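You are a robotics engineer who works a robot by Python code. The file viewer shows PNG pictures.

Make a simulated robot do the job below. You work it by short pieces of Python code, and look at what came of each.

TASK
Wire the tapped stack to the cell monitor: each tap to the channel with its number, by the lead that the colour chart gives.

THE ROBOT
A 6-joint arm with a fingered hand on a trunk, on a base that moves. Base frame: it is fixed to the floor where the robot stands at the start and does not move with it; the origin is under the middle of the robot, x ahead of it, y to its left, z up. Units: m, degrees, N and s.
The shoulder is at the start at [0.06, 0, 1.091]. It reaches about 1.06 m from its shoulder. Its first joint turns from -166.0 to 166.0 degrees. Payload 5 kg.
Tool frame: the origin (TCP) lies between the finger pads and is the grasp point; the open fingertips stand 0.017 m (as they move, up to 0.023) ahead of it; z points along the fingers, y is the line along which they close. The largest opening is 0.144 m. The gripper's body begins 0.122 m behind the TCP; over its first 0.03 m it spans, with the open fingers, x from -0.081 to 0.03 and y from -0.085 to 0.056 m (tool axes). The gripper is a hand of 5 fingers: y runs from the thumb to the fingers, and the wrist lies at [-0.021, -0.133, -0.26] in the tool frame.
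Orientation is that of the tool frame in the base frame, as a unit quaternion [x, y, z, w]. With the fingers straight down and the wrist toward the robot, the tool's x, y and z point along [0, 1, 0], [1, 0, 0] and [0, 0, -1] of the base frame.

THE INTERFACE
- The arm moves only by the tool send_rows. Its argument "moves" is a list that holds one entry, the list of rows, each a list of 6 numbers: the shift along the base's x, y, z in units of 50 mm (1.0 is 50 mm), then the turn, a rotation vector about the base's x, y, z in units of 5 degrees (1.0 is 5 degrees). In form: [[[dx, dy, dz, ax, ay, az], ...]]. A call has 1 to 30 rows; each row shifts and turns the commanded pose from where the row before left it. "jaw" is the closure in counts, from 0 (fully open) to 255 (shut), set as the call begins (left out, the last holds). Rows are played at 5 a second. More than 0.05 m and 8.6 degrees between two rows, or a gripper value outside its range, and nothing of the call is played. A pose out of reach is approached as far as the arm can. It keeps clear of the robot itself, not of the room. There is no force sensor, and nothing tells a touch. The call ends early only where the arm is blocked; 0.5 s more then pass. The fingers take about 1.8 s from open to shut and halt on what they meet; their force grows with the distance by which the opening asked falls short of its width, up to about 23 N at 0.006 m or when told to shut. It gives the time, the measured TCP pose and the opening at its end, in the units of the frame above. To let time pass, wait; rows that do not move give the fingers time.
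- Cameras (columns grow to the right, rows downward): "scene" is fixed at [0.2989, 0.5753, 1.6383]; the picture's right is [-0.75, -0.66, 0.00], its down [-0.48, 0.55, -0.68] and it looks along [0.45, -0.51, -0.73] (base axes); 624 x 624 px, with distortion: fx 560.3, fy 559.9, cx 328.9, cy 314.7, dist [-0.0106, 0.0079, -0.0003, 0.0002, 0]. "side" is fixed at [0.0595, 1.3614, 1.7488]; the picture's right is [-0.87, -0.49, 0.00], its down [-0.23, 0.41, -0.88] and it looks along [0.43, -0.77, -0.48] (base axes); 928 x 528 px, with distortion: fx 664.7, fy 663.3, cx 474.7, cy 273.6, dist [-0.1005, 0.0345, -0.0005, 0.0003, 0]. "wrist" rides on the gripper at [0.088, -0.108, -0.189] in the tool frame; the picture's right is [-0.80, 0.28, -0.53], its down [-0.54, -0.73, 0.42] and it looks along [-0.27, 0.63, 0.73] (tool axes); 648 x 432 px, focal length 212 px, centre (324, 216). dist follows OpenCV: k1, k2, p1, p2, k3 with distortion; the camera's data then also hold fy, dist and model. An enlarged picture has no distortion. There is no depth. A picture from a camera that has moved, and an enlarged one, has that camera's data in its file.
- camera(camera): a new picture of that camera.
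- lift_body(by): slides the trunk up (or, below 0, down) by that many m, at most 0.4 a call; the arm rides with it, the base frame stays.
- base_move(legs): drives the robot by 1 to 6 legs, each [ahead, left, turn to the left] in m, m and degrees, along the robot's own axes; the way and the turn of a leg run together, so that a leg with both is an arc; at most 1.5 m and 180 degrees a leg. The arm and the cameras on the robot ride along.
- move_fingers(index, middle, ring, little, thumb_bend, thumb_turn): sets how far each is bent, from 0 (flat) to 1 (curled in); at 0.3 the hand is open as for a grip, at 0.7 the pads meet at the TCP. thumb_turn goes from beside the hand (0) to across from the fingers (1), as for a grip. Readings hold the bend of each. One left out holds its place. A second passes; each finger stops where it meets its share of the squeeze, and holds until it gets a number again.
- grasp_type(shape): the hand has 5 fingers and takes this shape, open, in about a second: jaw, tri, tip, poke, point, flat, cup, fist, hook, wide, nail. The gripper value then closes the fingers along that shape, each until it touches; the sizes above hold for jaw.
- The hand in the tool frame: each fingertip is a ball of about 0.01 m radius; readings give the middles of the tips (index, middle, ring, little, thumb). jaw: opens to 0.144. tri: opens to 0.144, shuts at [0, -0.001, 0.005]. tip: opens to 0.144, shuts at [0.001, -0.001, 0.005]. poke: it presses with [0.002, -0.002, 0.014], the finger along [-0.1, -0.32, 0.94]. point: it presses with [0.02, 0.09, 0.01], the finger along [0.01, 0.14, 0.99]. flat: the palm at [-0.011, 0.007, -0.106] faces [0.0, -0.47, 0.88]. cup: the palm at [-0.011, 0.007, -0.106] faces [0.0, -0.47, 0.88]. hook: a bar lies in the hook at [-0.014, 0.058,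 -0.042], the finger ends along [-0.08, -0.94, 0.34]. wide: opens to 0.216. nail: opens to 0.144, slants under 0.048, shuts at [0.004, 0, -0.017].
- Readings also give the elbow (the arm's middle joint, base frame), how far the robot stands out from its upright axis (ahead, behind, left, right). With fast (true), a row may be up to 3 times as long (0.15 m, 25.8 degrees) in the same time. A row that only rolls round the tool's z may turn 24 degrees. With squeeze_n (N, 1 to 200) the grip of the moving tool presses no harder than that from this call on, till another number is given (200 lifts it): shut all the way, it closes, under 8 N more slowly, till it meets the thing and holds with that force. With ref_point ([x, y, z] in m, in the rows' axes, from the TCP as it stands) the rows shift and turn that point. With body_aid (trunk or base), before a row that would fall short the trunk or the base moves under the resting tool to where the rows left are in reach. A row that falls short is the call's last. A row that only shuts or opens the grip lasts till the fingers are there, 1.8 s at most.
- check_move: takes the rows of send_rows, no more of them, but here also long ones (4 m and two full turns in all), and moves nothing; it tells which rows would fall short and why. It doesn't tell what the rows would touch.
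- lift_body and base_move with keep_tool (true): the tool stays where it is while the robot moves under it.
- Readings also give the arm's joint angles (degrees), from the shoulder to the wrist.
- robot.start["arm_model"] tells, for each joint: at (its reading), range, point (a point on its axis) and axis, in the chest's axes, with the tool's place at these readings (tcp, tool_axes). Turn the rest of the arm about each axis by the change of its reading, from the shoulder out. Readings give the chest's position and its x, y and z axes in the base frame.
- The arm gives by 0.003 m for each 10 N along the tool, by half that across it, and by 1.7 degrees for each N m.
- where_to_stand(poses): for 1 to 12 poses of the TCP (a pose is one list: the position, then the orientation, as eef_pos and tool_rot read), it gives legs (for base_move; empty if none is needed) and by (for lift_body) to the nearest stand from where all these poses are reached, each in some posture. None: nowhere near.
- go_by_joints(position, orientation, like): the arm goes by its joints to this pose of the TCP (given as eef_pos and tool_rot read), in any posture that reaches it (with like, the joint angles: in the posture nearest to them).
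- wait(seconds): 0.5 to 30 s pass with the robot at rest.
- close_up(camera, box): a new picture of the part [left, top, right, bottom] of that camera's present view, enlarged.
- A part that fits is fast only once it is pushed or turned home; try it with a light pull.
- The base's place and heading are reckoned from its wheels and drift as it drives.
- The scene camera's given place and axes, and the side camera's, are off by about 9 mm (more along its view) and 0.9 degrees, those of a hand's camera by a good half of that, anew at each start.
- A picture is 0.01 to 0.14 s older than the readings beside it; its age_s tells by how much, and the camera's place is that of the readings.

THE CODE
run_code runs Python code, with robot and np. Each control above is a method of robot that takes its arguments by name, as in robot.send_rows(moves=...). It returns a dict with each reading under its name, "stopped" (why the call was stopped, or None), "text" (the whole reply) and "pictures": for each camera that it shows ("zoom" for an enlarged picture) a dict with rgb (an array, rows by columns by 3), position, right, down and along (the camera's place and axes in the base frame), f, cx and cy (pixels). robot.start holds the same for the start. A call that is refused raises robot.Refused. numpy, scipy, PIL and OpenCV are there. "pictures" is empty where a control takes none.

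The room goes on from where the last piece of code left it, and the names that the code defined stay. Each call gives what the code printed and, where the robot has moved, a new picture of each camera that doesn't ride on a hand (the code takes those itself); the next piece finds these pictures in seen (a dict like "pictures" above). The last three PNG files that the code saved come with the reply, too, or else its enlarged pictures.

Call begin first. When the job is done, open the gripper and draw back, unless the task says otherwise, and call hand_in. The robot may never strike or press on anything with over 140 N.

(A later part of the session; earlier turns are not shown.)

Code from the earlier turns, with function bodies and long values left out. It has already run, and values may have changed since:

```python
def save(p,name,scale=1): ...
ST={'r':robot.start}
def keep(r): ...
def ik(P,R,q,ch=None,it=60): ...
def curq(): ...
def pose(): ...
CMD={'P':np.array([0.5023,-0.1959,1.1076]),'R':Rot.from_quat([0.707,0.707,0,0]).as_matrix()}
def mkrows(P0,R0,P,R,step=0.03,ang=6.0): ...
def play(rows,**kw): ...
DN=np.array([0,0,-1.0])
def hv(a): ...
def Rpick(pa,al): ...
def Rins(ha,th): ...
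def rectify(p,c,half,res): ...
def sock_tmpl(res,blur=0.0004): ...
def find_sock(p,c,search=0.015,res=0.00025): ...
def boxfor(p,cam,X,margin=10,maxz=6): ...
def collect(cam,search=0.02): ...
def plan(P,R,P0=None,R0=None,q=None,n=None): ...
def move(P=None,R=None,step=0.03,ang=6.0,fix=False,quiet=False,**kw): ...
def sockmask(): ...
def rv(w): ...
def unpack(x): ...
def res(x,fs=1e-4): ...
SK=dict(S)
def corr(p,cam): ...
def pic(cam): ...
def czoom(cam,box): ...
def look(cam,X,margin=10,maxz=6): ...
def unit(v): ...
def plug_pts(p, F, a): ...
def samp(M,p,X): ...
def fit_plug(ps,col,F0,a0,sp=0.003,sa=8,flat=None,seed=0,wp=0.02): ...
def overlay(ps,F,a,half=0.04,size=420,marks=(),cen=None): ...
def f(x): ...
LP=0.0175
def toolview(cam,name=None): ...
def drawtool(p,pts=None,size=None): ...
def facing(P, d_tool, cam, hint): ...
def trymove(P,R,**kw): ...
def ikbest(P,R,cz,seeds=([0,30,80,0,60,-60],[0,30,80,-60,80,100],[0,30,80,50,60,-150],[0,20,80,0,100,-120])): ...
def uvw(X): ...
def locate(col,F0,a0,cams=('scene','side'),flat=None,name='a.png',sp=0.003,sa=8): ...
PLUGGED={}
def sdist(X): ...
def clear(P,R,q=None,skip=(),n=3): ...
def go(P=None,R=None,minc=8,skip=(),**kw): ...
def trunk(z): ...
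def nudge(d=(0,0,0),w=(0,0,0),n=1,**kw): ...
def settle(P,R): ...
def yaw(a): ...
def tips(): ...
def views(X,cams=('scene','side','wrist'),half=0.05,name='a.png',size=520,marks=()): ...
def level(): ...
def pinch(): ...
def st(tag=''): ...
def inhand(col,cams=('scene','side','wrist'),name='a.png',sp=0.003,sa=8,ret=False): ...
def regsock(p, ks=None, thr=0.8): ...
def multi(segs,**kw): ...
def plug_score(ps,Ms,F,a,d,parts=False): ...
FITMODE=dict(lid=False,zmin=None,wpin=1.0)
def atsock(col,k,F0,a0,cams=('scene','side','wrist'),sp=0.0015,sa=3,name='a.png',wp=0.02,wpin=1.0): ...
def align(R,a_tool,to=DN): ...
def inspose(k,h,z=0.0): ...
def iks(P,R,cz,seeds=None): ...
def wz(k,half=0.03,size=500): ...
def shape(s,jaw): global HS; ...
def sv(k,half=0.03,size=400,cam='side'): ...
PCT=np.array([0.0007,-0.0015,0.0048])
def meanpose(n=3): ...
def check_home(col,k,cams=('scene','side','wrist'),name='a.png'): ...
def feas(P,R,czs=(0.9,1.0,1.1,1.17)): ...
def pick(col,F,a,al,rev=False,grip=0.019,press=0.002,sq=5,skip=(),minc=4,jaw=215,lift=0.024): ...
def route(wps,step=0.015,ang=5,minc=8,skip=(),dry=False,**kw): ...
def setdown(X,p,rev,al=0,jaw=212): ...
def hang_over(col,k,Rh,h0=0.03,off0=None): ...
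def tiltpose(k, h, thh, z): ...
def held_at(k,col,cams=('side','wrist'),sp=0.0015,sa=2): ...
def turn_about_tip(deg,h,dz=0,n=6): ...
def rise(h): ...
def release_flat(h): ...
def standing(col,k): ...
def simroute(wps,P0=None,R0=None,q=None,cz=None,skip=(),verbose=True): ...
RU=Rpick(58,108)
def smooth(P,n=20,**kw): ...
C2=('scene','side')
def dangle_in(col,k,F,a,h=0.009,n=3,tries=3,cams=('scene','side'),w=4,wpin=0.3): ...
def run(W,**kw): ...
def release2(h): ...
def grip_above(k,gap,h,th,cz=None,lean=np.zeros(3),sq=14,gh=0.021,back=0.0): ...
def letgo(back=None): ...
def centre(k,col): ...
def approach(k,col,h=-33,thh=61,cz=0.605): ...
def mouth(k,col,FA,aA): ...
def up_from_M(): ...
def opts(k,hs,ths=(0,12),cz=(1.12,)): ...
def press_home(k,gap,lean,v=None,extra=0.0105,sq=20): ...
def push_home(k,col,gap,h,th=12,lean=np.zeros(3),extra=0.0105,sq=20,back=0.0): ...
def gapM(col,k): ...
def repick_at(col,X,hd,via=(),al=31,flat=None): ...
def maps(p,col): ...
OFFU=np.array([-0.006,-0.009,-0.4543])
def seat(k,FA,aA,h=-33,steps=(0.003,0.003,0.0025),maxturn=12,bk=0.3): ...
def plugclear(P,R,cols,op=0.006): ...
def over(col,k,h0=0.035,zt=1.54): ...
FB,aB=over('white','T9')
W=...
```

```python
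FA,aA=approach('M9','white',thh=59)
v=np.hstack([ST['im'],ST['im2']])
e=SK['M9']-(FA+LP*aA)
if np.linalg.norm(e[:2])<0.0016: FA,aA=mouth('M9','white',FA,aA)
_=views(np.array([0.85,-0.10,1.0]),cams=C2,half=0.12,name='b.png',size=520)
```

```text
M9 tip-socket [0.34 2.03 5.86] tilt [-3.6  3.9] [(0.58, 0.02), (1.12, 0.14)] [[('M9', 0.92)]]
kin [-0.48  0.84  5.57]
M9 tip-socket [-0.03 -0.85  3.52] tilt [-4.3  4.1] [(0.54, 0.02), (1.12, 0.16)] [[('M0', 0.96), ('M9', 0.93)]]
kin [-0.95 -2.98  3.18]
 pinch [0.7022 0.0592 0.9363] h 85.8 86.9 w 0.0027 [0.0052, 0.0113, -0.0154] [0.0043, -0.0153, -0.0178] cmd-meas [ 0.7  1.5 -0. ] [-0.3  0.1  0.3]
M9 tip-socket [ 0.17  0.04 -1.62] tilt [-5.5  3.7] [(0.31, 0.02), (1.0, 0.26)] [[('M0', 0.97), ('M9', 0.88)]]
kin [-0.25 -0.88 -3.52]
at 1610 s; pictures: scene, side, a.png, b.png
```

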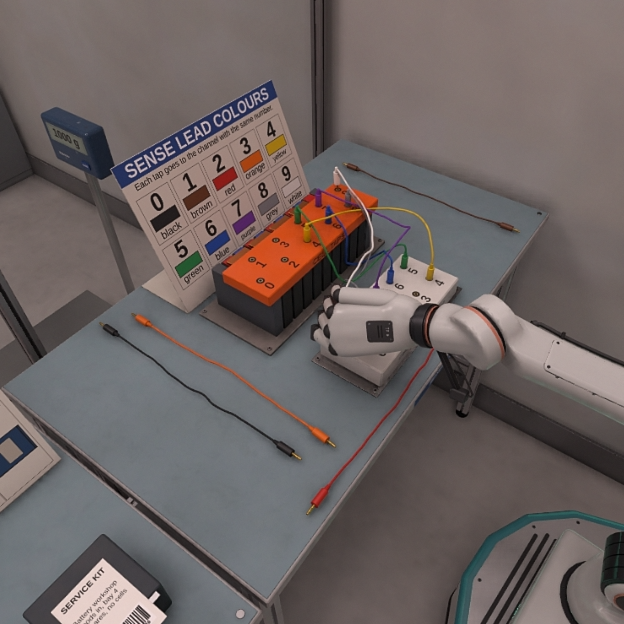

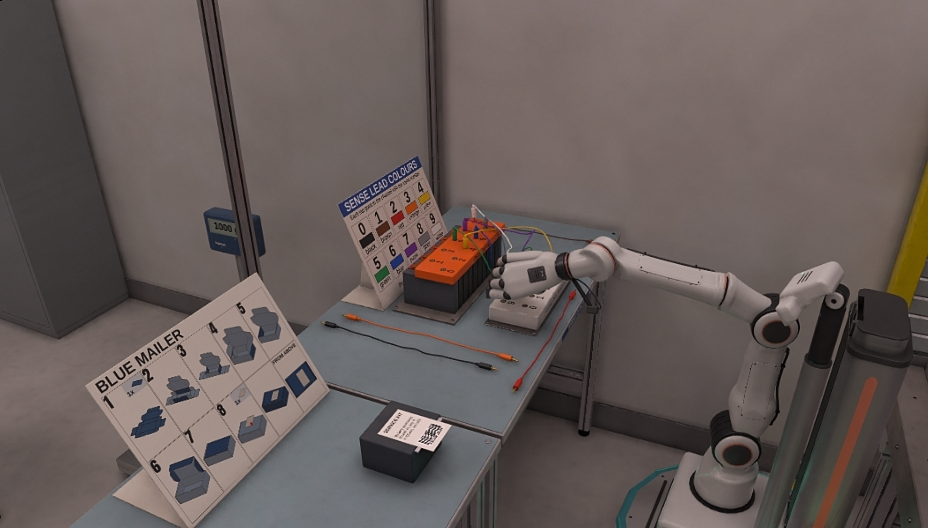

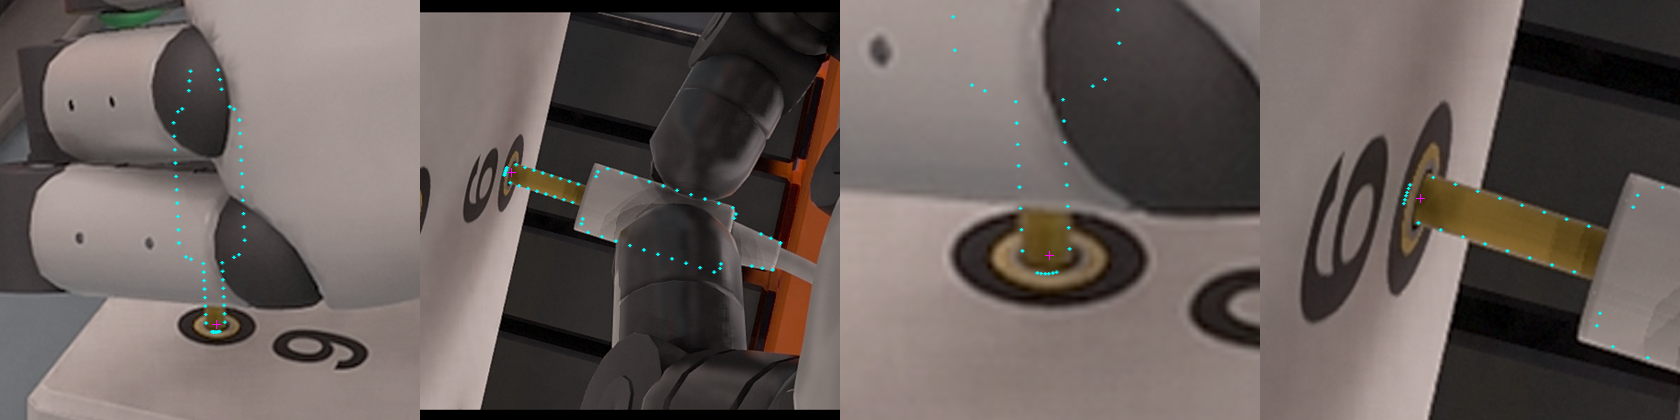

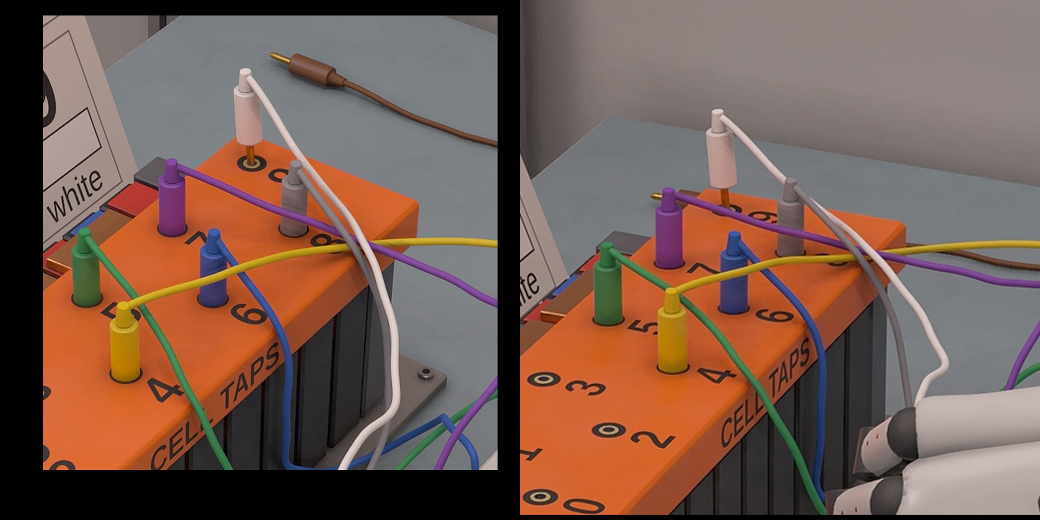

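```python
seat('M9',FA,aA,steps=(0.003,0.003,0.003))
```

```text
pinch [0.6988 0.0636 0.9273] h 76.3 78.3 w 0.0026 [0.0052, 0.0113, -0.0154] [0.0025, -0.015, -0.0168] cmd-meas [ 0.6  0.1 -0.6] [-0.1  0.5  0.4]
 pinch [0.6974 0.0659 0.9243] h 73.4 75.2 w 0.0028 [0.0052, 0.0113, -0.0154] [0.0033, -0.0152, -0.0179] cmd-meas [ 0.7 -1.4 -0.7] [-0.2  0.3  0.4]
 pinch [0.6964 0.0647 0.9229] h 72.0 73.7 w 0.0031 [0.0052, 0.0113, -0.0154] [0.0033, -0.0152, -0.0179] cmd-meas [ 0.9  0.3 -2.3] [-0.1  0.5  0.4]
[(14, 'tIP', 'monitor'), (17, 'itip', 'monitor'), (18, 'ttip', 'monitor')]
at 1614 s; pictures: scene, side, b.png
```

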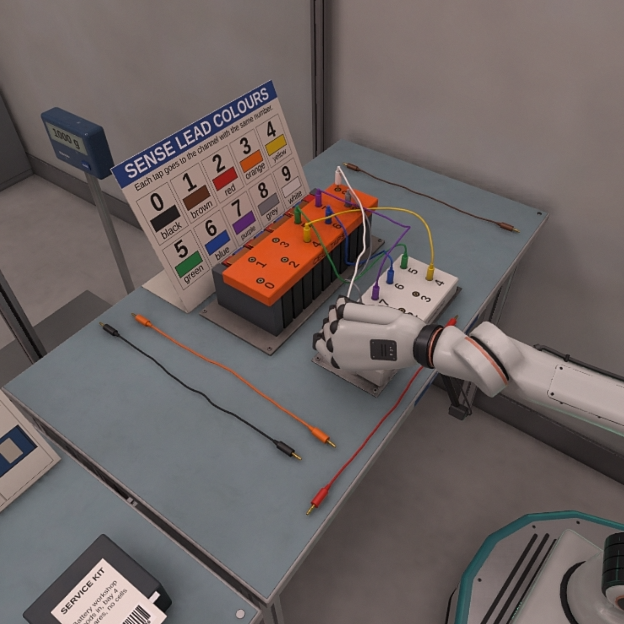

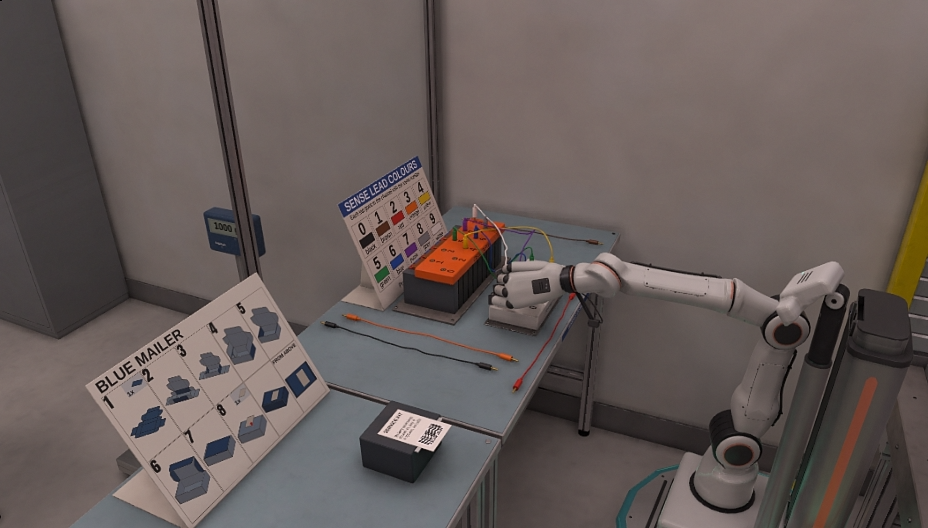

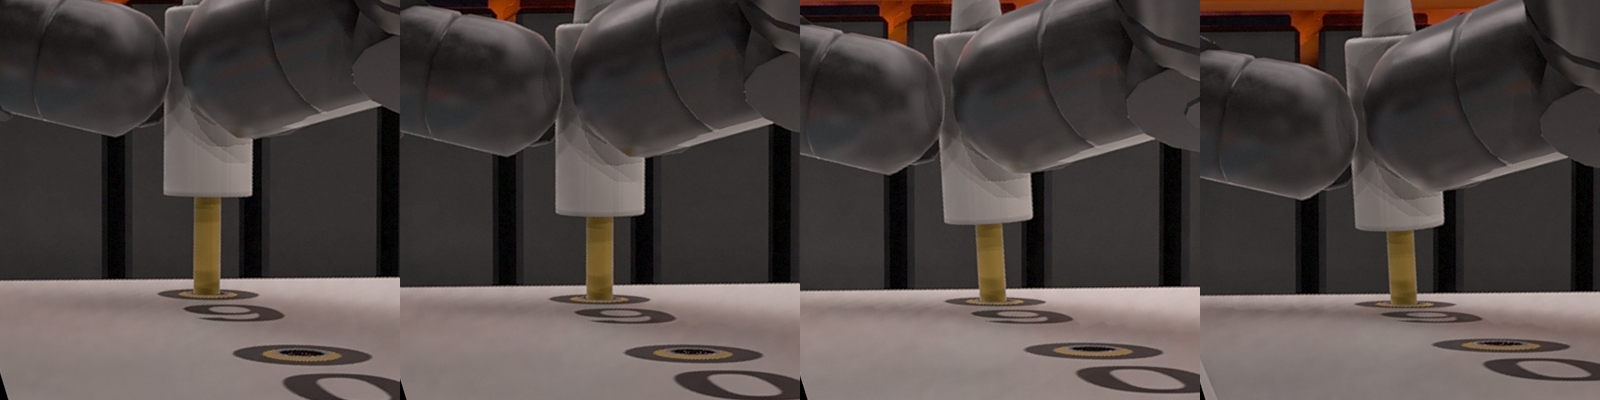

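```python
ims=[]
nudge([0,0,-0.001]+0.0015*hv(-123)+0.0005*hv(-33),n=2);ims.append(wz('M9',size=400));st()
nudge([0,0,-0.002],n=3);ims.append(wz('M9',size=400));st()
save(np.hstack(ims),'b.png')
```

```text
pinch [0.6967 0.0642 0.9225] h 71.6 73.3 w 0.003 [0.0052, 0.0113, -0.0154] [0.0033, -0.0152, -0.0179] cmd-meas [ 0.2 -0.8 -2.9] [-0.1  0.5  0.4]
 pinch [0.6953 0.0639 0.9197] h 68.8 70.6 w 0.0031 [0.0052, 0.0113, -0.0154] [0.0033, -0.0152, -0.0179] cmd-meas [ 1.6 -0.5 -2.1] [-0.3  0.5  0.4]
at 1616 s; pictures: scene, side, b.png
```

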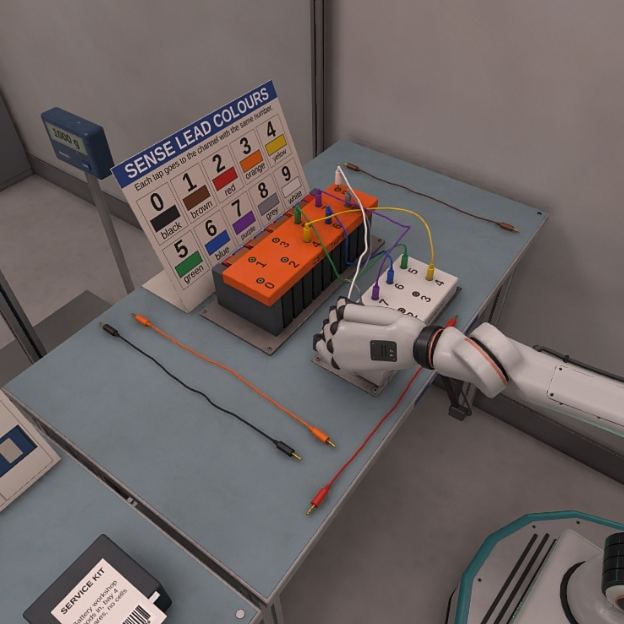

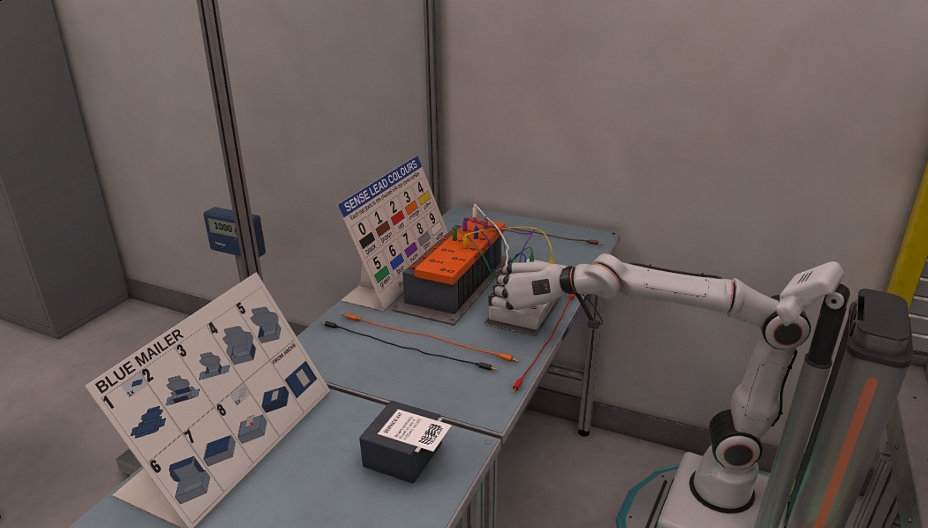

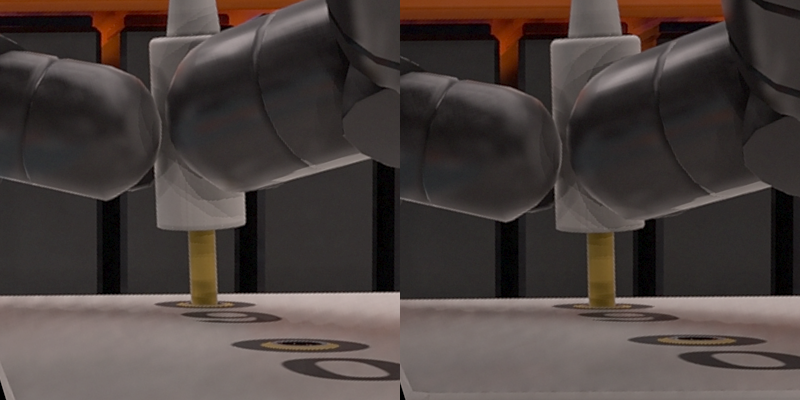

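```python
release2(-33);ims=[wz('M9',size=400),sv('M9'),sv('T9',cam='scene')]
save(np.hstack(ims),'b.png')
```

```text
at 1620 s; pictures: scene, side, b.png
```

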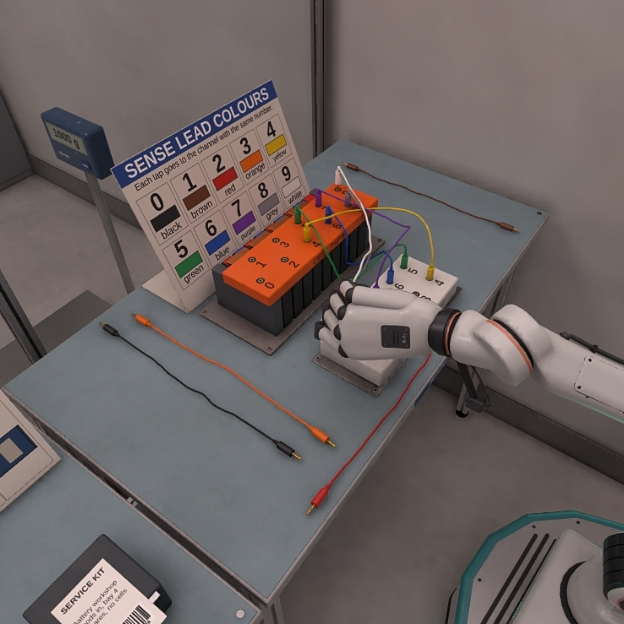

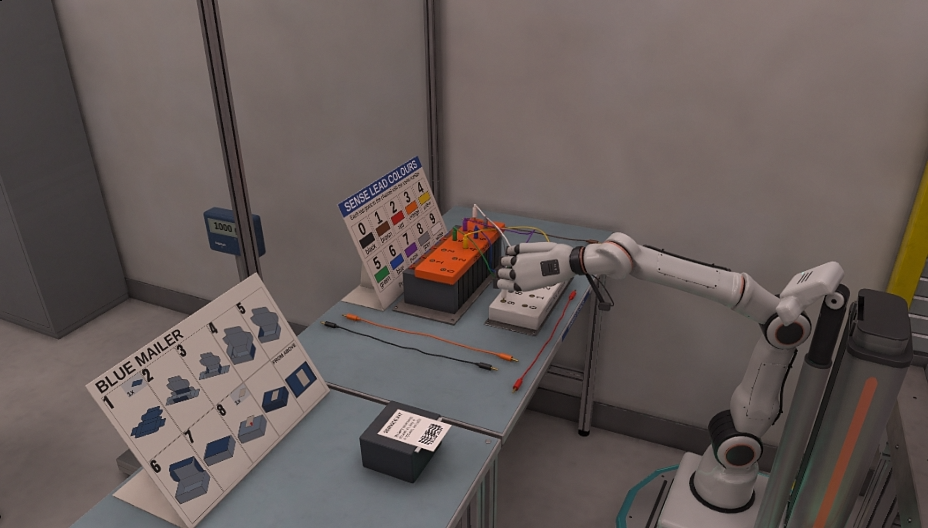

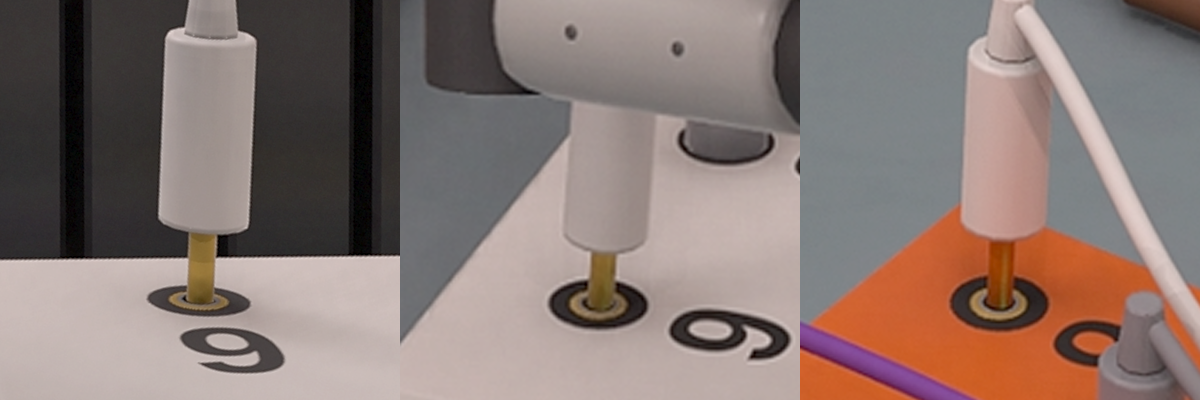

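```python
up_from_M()
run([1.05,([0.85,-0.14,1.2],Rins(-50,18)),1.12],step=0.025)
gap,lean=standing('white','T9');save(ST['im'],'a.png')
opts('T9',(-35,-50,-65,-80),(15,22))
```

```text
T9 tip-socket [ 0.76 -1.11 -4.51] tilt [-2.5  4.9] [(0.25, 0.47), (0.48, 0.4), (0.17, 0.49)] [[]]
gap 12.9 lean [ 2.4146 -4.4191  0.    ]
-35 15 [(24, 'iPIP', 'T7'), (27, 'iDIP', 'T7'), (38, 'itip', 'T7')] (1.12, [17, 61, 33, 14, 75, -108])
-35 22 [(19, 'iPIP', 'T7'), (25, 'iDIP', 'T7'), (38, 'mPIP', 'T7')] (1.12, [17, 52, 51, 22, 59, -112])
-50 15 [(33, 'iPIP', 'T7'), (34, 'iDIP', 'T7'), (35, 'tIP', 'T8')] (1.12, [15, 53, 48, 14, 57, -89])
-50 22 [(27, 'iPIP', 'T7'), (31, 'tIP', 'T8'), (31, 'iDIP', 'T7')] (1.12, [14, 47, 59, 18, 44, -90])
-65 15 [(27, 'tIP', 'T8'), (35, 'ttip', 'T8'), (36, 'tMCP', 'T8')] (1.12, [13, 49, 55, 6, 46, -64])
-65 22 [(23, 'tIP', 'T8'), (30, 'tMCP', 'T8'), (35, 'ttip', 'T8')] (1.12, [10, 45, 62, 2, 36, -59])
-80 15 [(19, 'tIP', 'T8'), (30, 'tMCP', 'T8'), (31, 'ttip', 'T8')] (1.12, [10, 48, 57, -10, 41, -35])
-80 22 [(16, 'tIP', 'T8'), (25, 'tMCP', 'T8'), (31, 'ttip', 'T8')] (1.12, [7, 46, 61, -22, 36, -25])
at 1642 s; pictures: scene, side, a.png
```

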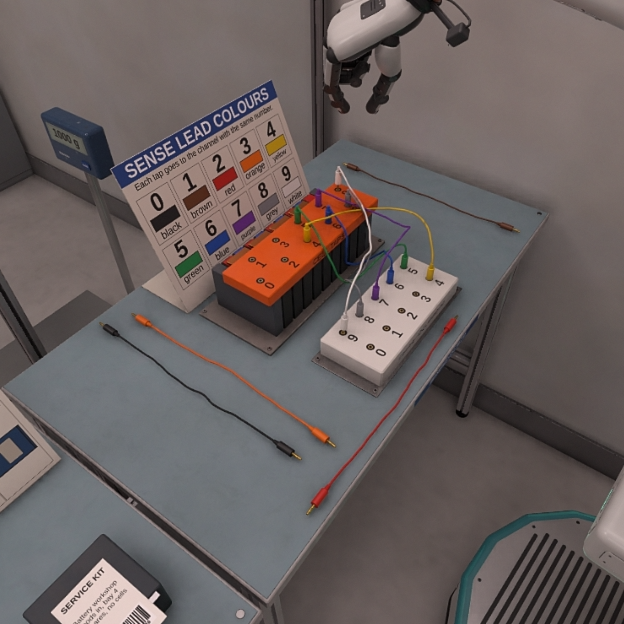

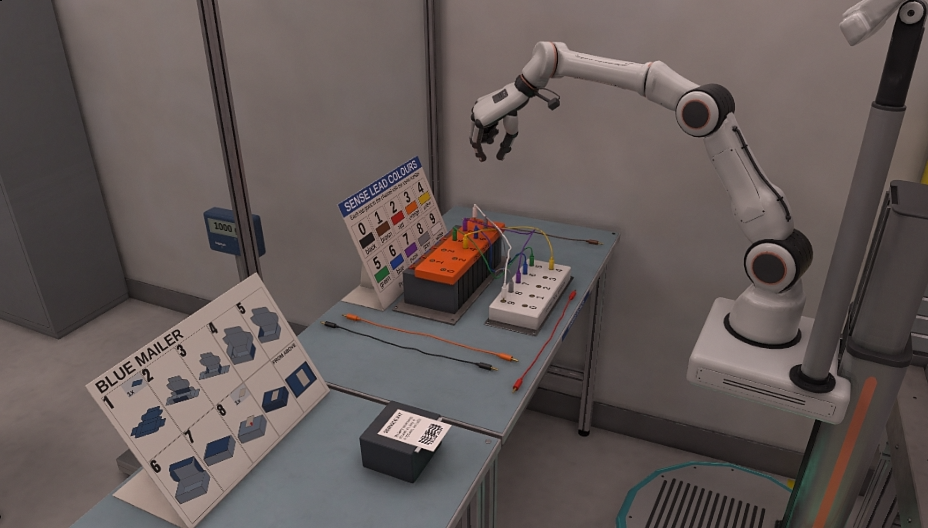

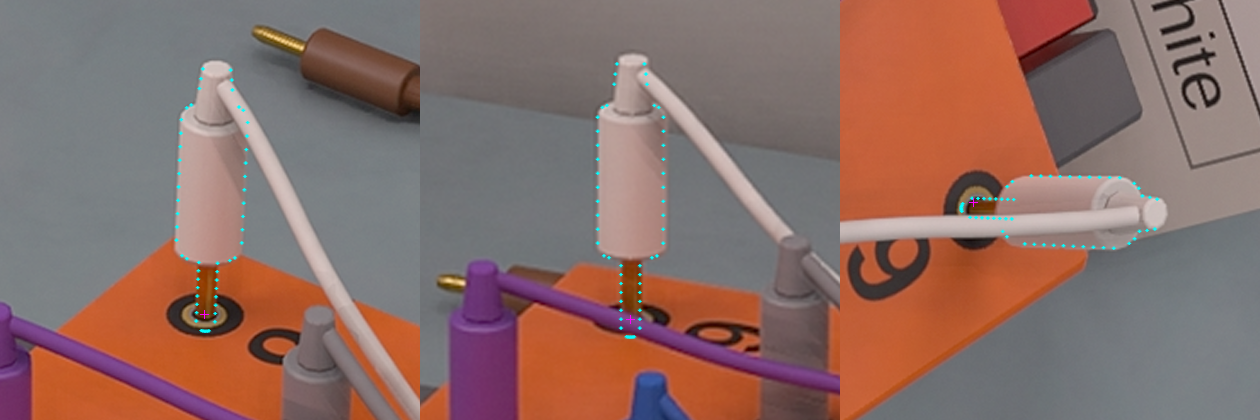

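```python
def standing2(col,k,depths=(0.003,0.0036,0.0042)):
    ps=[look(c,[SK[k]+[0,0,0.06],SK[k]],12) for c in ('scene','side','wrist')];ps=[regsock(p) if p['cam']=='wrist' else p for p in ps]
    Ms=[maps(p,col) for p in ps];g=np.radians(np.arange(-8,8.1,0.5));TX,TY,D=[x.ravel() for x in np.meshgrid(g,g,np.array(depths))]
    a=unit(np.c_[TX,TY,-np.ones_like(TX)]);F=SK[k]+[0,0,-0.0015]-a*(LP-D+0.0015)[:,None]
    FITMODE.update(lid=k[0]=='T',wpin=0.3)
    try: sc=plug_score(ps,Ms,F,a,0.0005)
    finally: FITMODE.update(lid=False,wpin=1.0)
    i=sc.argmax();F,a=F[i],a[i];save(overlay(ps,F,a,marks=[SK[k]]),'a.png');lean=(F-0.021*a-SK[k])*[1,1,0]
    print('tilt',np.degrees(a[:2]).round(1),'depth',D[i],'lean',(lean*1e3).round(1),sc[i]);return LP-D[i],lean*0.6
gap,lean=standing2('white','T9')
```

```text
tilt [-3.5  6.9] depth 0.0042 lean [ 2.2 -4.3  0. ] 1.6174717
at 1642 s; pictures: a.png
```

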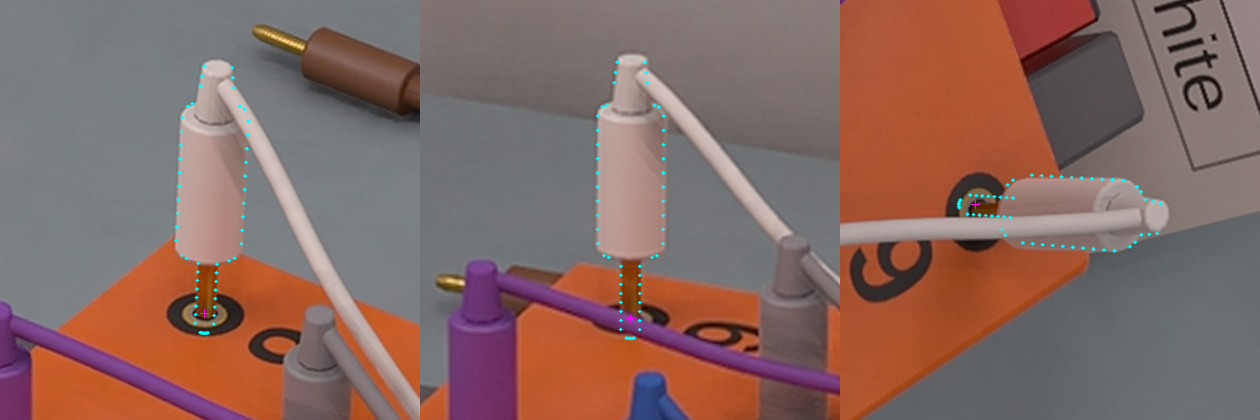

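```python
push_home('T9','white',0.0139,-50,18,np.array([0.0007,-0.0015,0]))
```

```text
open pinch [ 0.9252 -0.185   1.0124] h 161.7 163.1 w 0.0252 [0.0016, 0.0228, 0.0059] [0.0002, -0.0251, 0.0049] cmd-meas [ 0.5  1.2 -0.6] [0.2 0.1 0.2]
closed pinch [ 0.9254 -0.1843  1.0132] h 162.7 163.8 w 0.0104 [0.0024, 0.0133, 0.0046] [-0.0004, -0.0147, 0.0044] cmd-meas [ 0.4  1.1 -0.6] [0.2 0.1 0.2]
 pinch [ 0.9246 -0.1822  1.0069] h 156.4 157.4 w 0.0105 [0.0024, 0.0133, 0.0046] [-0.0004, -0.0147, 0.0044] cmd-meas [ 0.6  0.5 -2.2] [0.1 0.4 0.3]
 pinch [ 0.9246 -0.1813  1.004 ] h 153.6 154.3 w 0.0098 [0.0019, 0.0127, 0.0045] [-0.0001, -0.0143, 0.0042] cmd-meas [  0.5  -0.5 -11.6] [0.1 0.7 0.4]
 pinch [ 0.9262 -0.1831  1.0033] h 152.7 153.8 w 0.0101 [0.0019, 0.0127, 0.0045] [-0.0022, -0.0139, 0.0045] cmd-meas [ -0.2   0.6 -14.7] [0.2 0.8 0.3]
pinch went down 9.9 of 13.9
at 1653 s; pictures: scene, side, a.png
```

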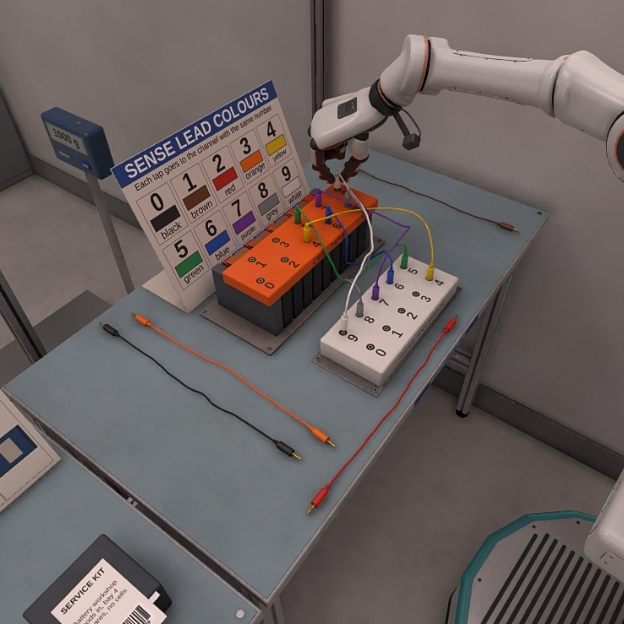

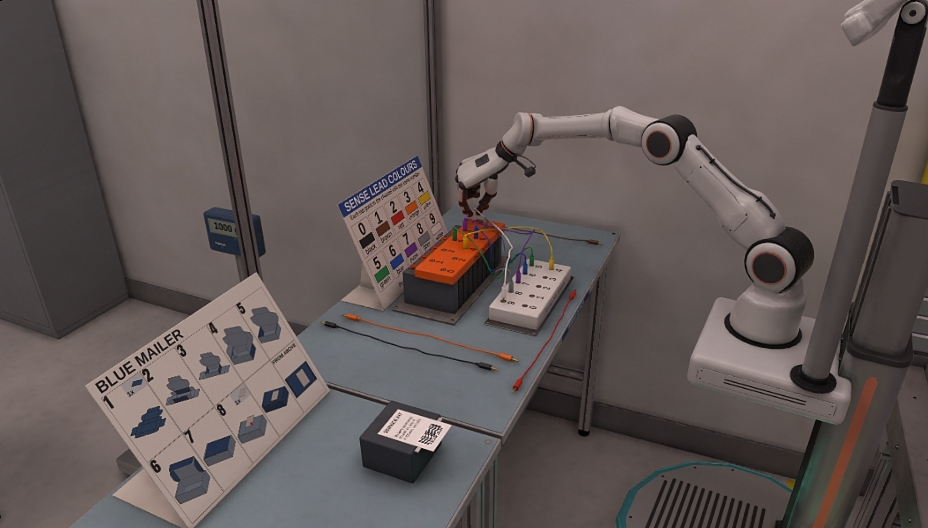

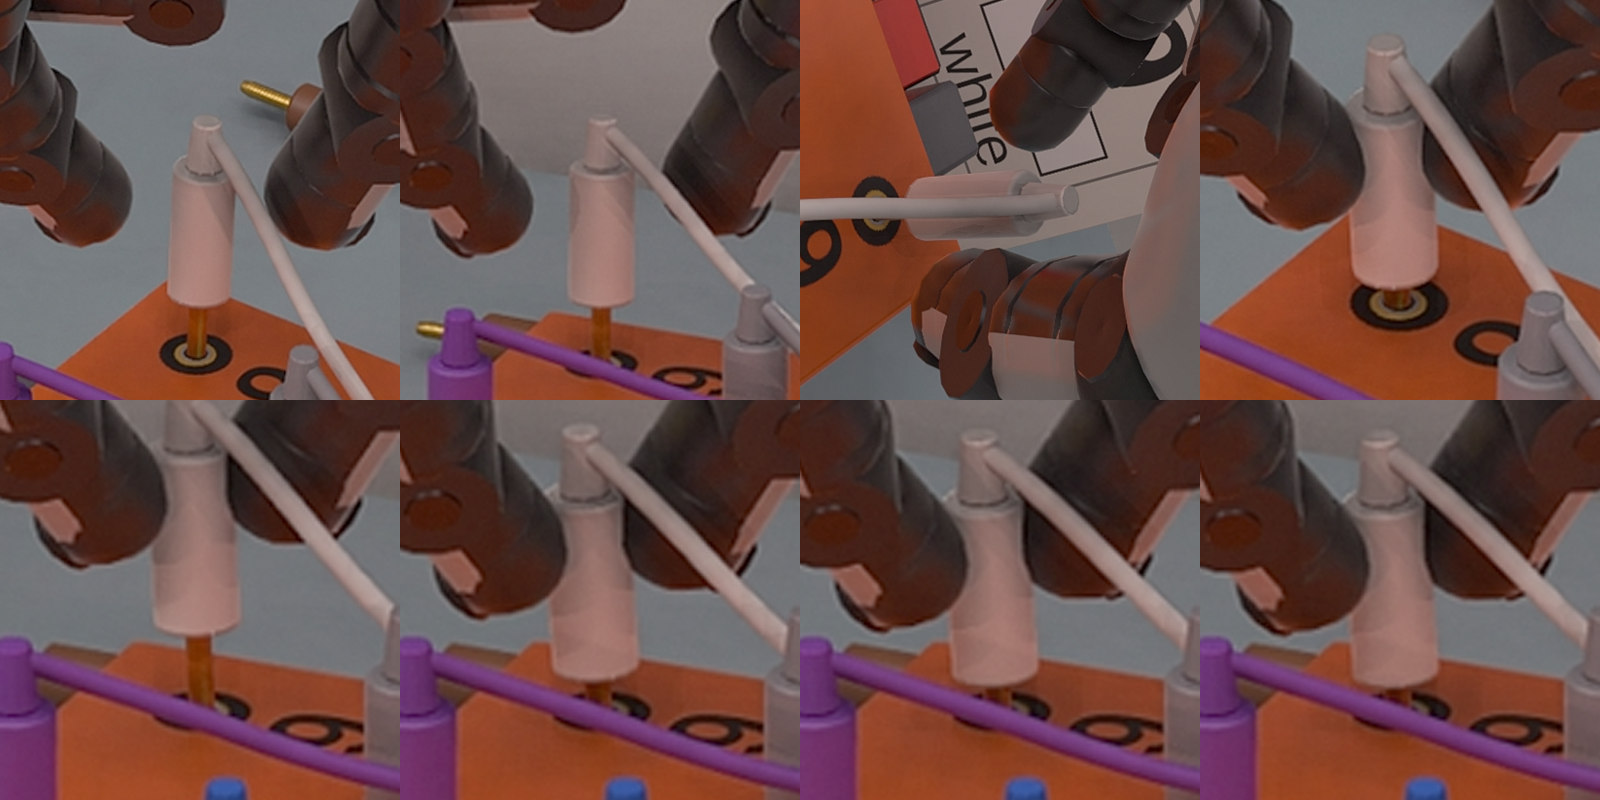

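```python
nudge([0,0,0.010],n=4);st()
F,a=atsock('white','T9',SK['T9']+[0,0,0.0055],DN,sp=0.001,sa=3,wpin=0.1,name='b.png')
_=views(SK['T9']+[0,0,0.02],half=0.03,size=560)
```

```text
pinch [ 0.9253 -0.1824  1.0036] h 152.5 154.7 w 0.01 [0.0027, 0.0133, 0.0053] [-0.0022, -0.0139, 0.0045] cmd-meas [ 0.7  0.3 -5.5] [0.1 0.3 0.3]
T9 tip-socket [  0.4    0.53 -12.4 ] tilt [ 0.6 -0.5] [(0.08, 0.1), (0.05, 0.08), (0.04, 0.11)] [[]]
at 1654 s; pictures: scene, side, b.png, a.png
```

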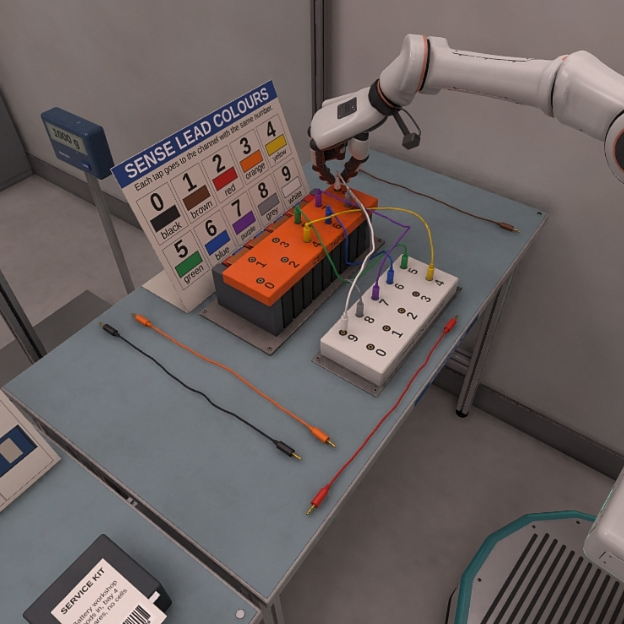

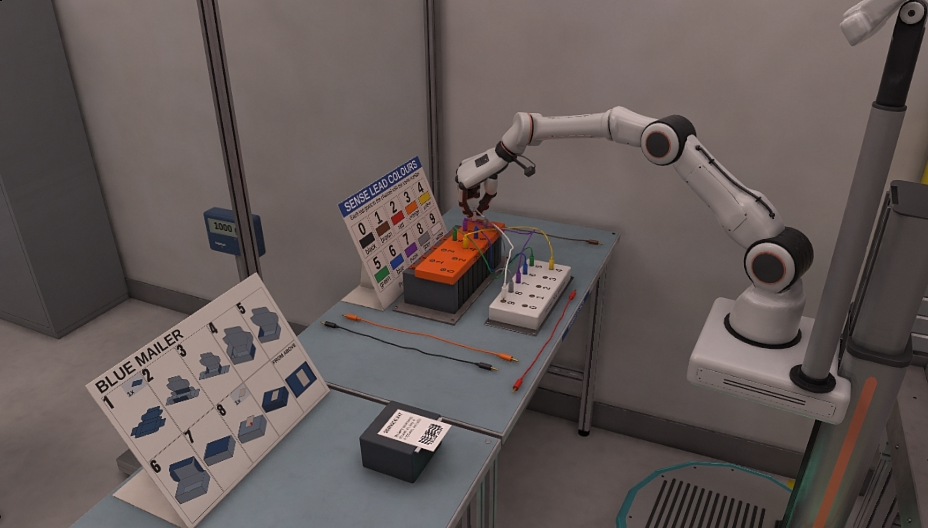

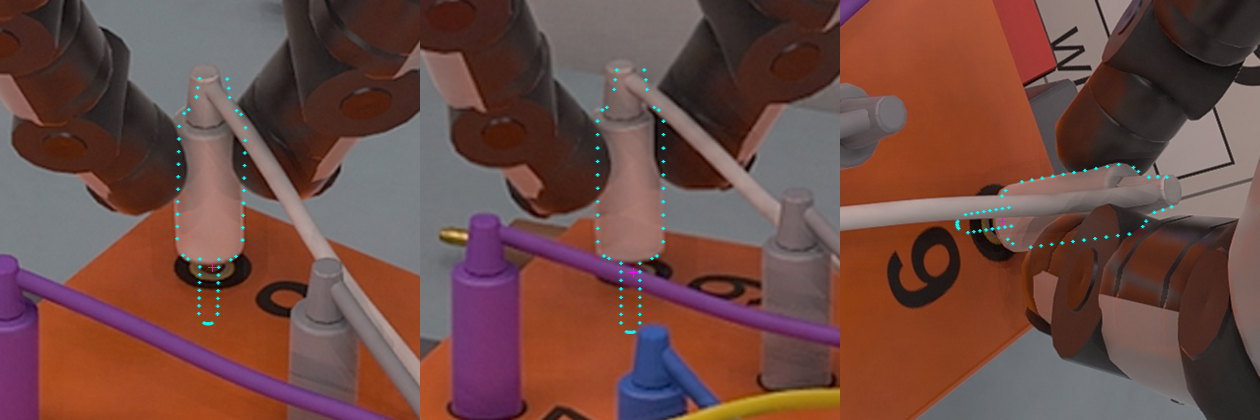

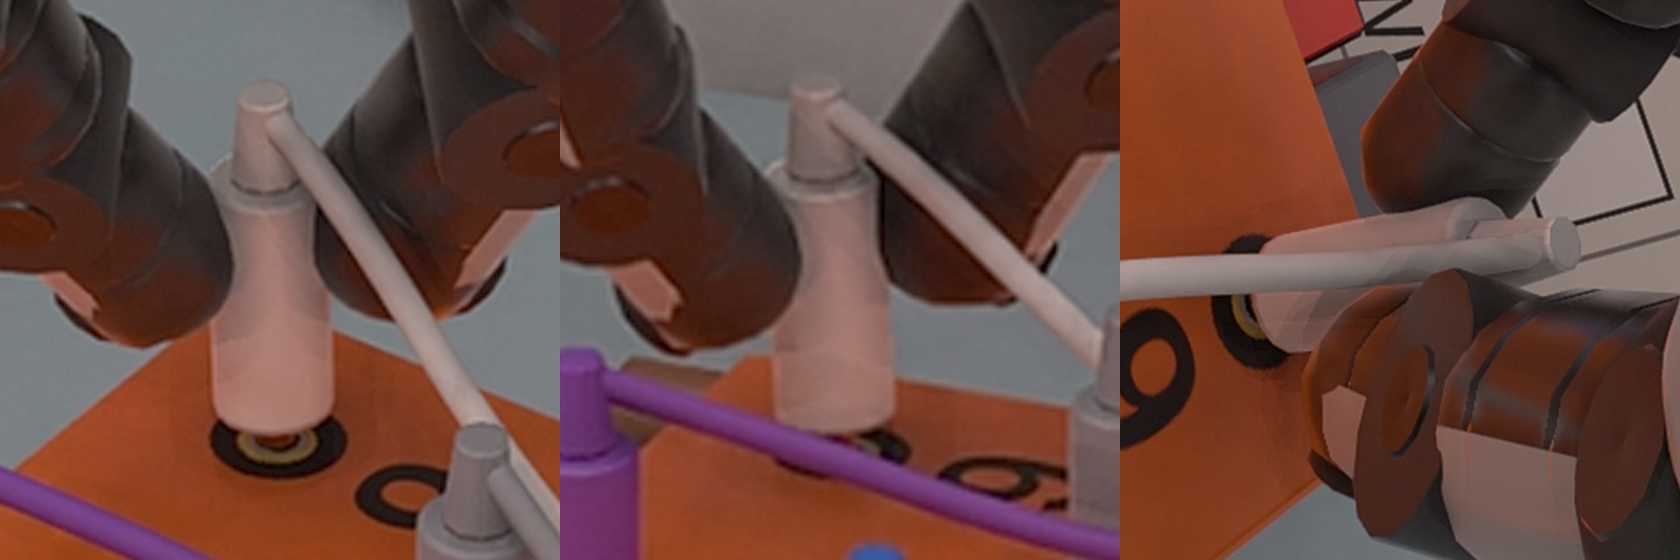

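```python
nudge([0,0,0.005],n=2);nudge(n=1,jaw=255,squeeze_n=3);nudge(n=1,jaw=212,squeeze_n=200)
d=meanpose(4);P=SK['T9']+[0,0,0.0053+0.021]+0.0012*hv(220)-CMD['R']@PCT;print((P-d-CMD['P'])*1e3)
go(P-d,None,step=0.003,minc=-1,skip=('T9',));ims=[sv('T9',cam='scene')]
nudge(n=2,jaw=255,squeeze_n=14);st();nudge(n=1,jaw=255,squeeze_n=20);ims.append(sv('T9',cam='scene'))
nudge([0,0,-0.010]+0.0005*hv(220),n=6);st();ims.append(sv('T9',cam='scene'))
nudge([0,0,-0.005]+0.0005*hv(220),n=4);st();ims.append(sv('T9',cam='scene'))
save(np.hstack(ims),'a.png')
```

```text
[-0.1178 -0.8711  0.8891]
 pinch [ 0.9252 -0.1845  1.0038] h 152.6 155.0 w 0.0058 [0.0009, 0.0137, 0.0064] [-0.0002, -0.0156, 0.0041] cmd-meas [ 0.1  1.1 -0.2] [0.1 0.3 0.3]
 pinch [ 0.9249 -0.1822  1.0018] h 149.5 154.1 w 0.005 [0.0069, 0.0121, 0.0066] [-0.0012, -0.0149, 0.0043] cmd-meas [-1.7  0.  -9.2] [0.1 0.6 0.3]
 pinch [ 0.9239 -0.1824  0.9977] h 145.7 149.8 w 0.005 [0.0071, 0.0113, 0.0067] [0.0005, -0.0145, 0.0044] cmd-meas [ -1.8   0.4 -10.5] [0.2 0.7 0.3]
at 1665 s; pictures: scene, side, a.png
```

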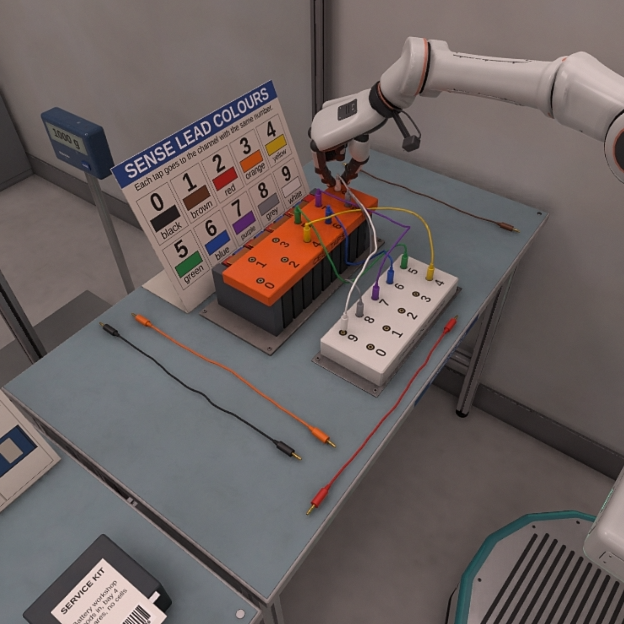

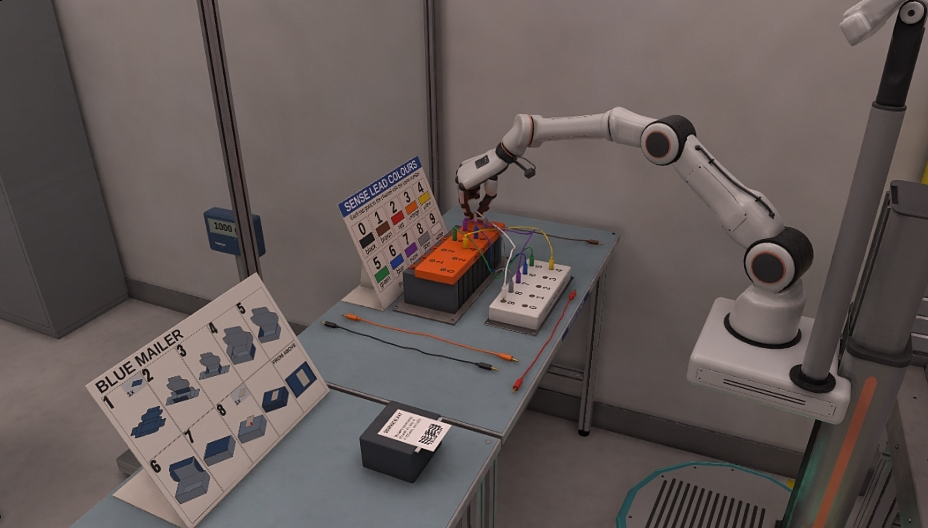

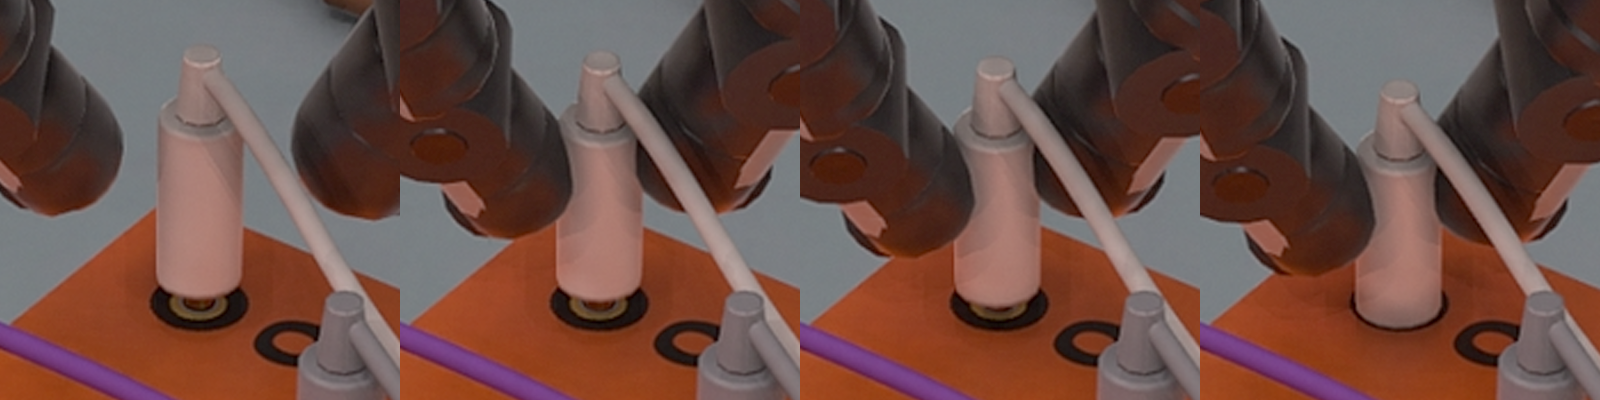

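```python
letgo()
route([([0.84,-0.13,1.18],Rins(-60,15))],step=0.025)
check_home('white','T9');PLUGGED['T9']='white'
run([([0.72,0.03,1.17],Rpick(50,10)),1.0,([0.68,0.08,1.15],Rpick(0,12))],step=0.025,ang=7)
gap,lean=gapM('white','M9')
opts('M9',(-215,-205,-190),(-12,),(1.0,))
```

```text
T9 tip-socket [ -0.34  -0.17 -17.18] tilt [-0.3  0.4] [(0.02, 0.4), (-0.0, 0.37), (0.07, 0.44)] [[]]
T9 GAP 0.3 mm
M9 tip-socket [-0.3   0.97 -5.51] tilt [1.1 3.8] [(0.29, 0.41), (0.4, 0.4), (-0.0, 0.28)] [[('M0', 0.98)]]
gap 0.01195179419747927
-215 -12 [(24, 'iDIP', 'M8'), (25, 'itip', 'M8'), (34, 'iPIP', 'M8')] (1.0, [-22, 42, 63, -74, 127, 107])
-205 -12 [(19, 'iDIP', 'M8'), (22, 'itip', 'M8'), (28, 'iPIP', 'M8')] (1.0, [-23, 37, 71, -71, 117, 107])
-190 -12 [(14, 'iDIP', 'M8'), (20, 'itip', 'M8'), (21, 'iPIP', 'M8')] (1.0, [-24, 30, 81, -68, 101, 106])
at 1679 s; pictures: scene, side, a.png, b.png
```

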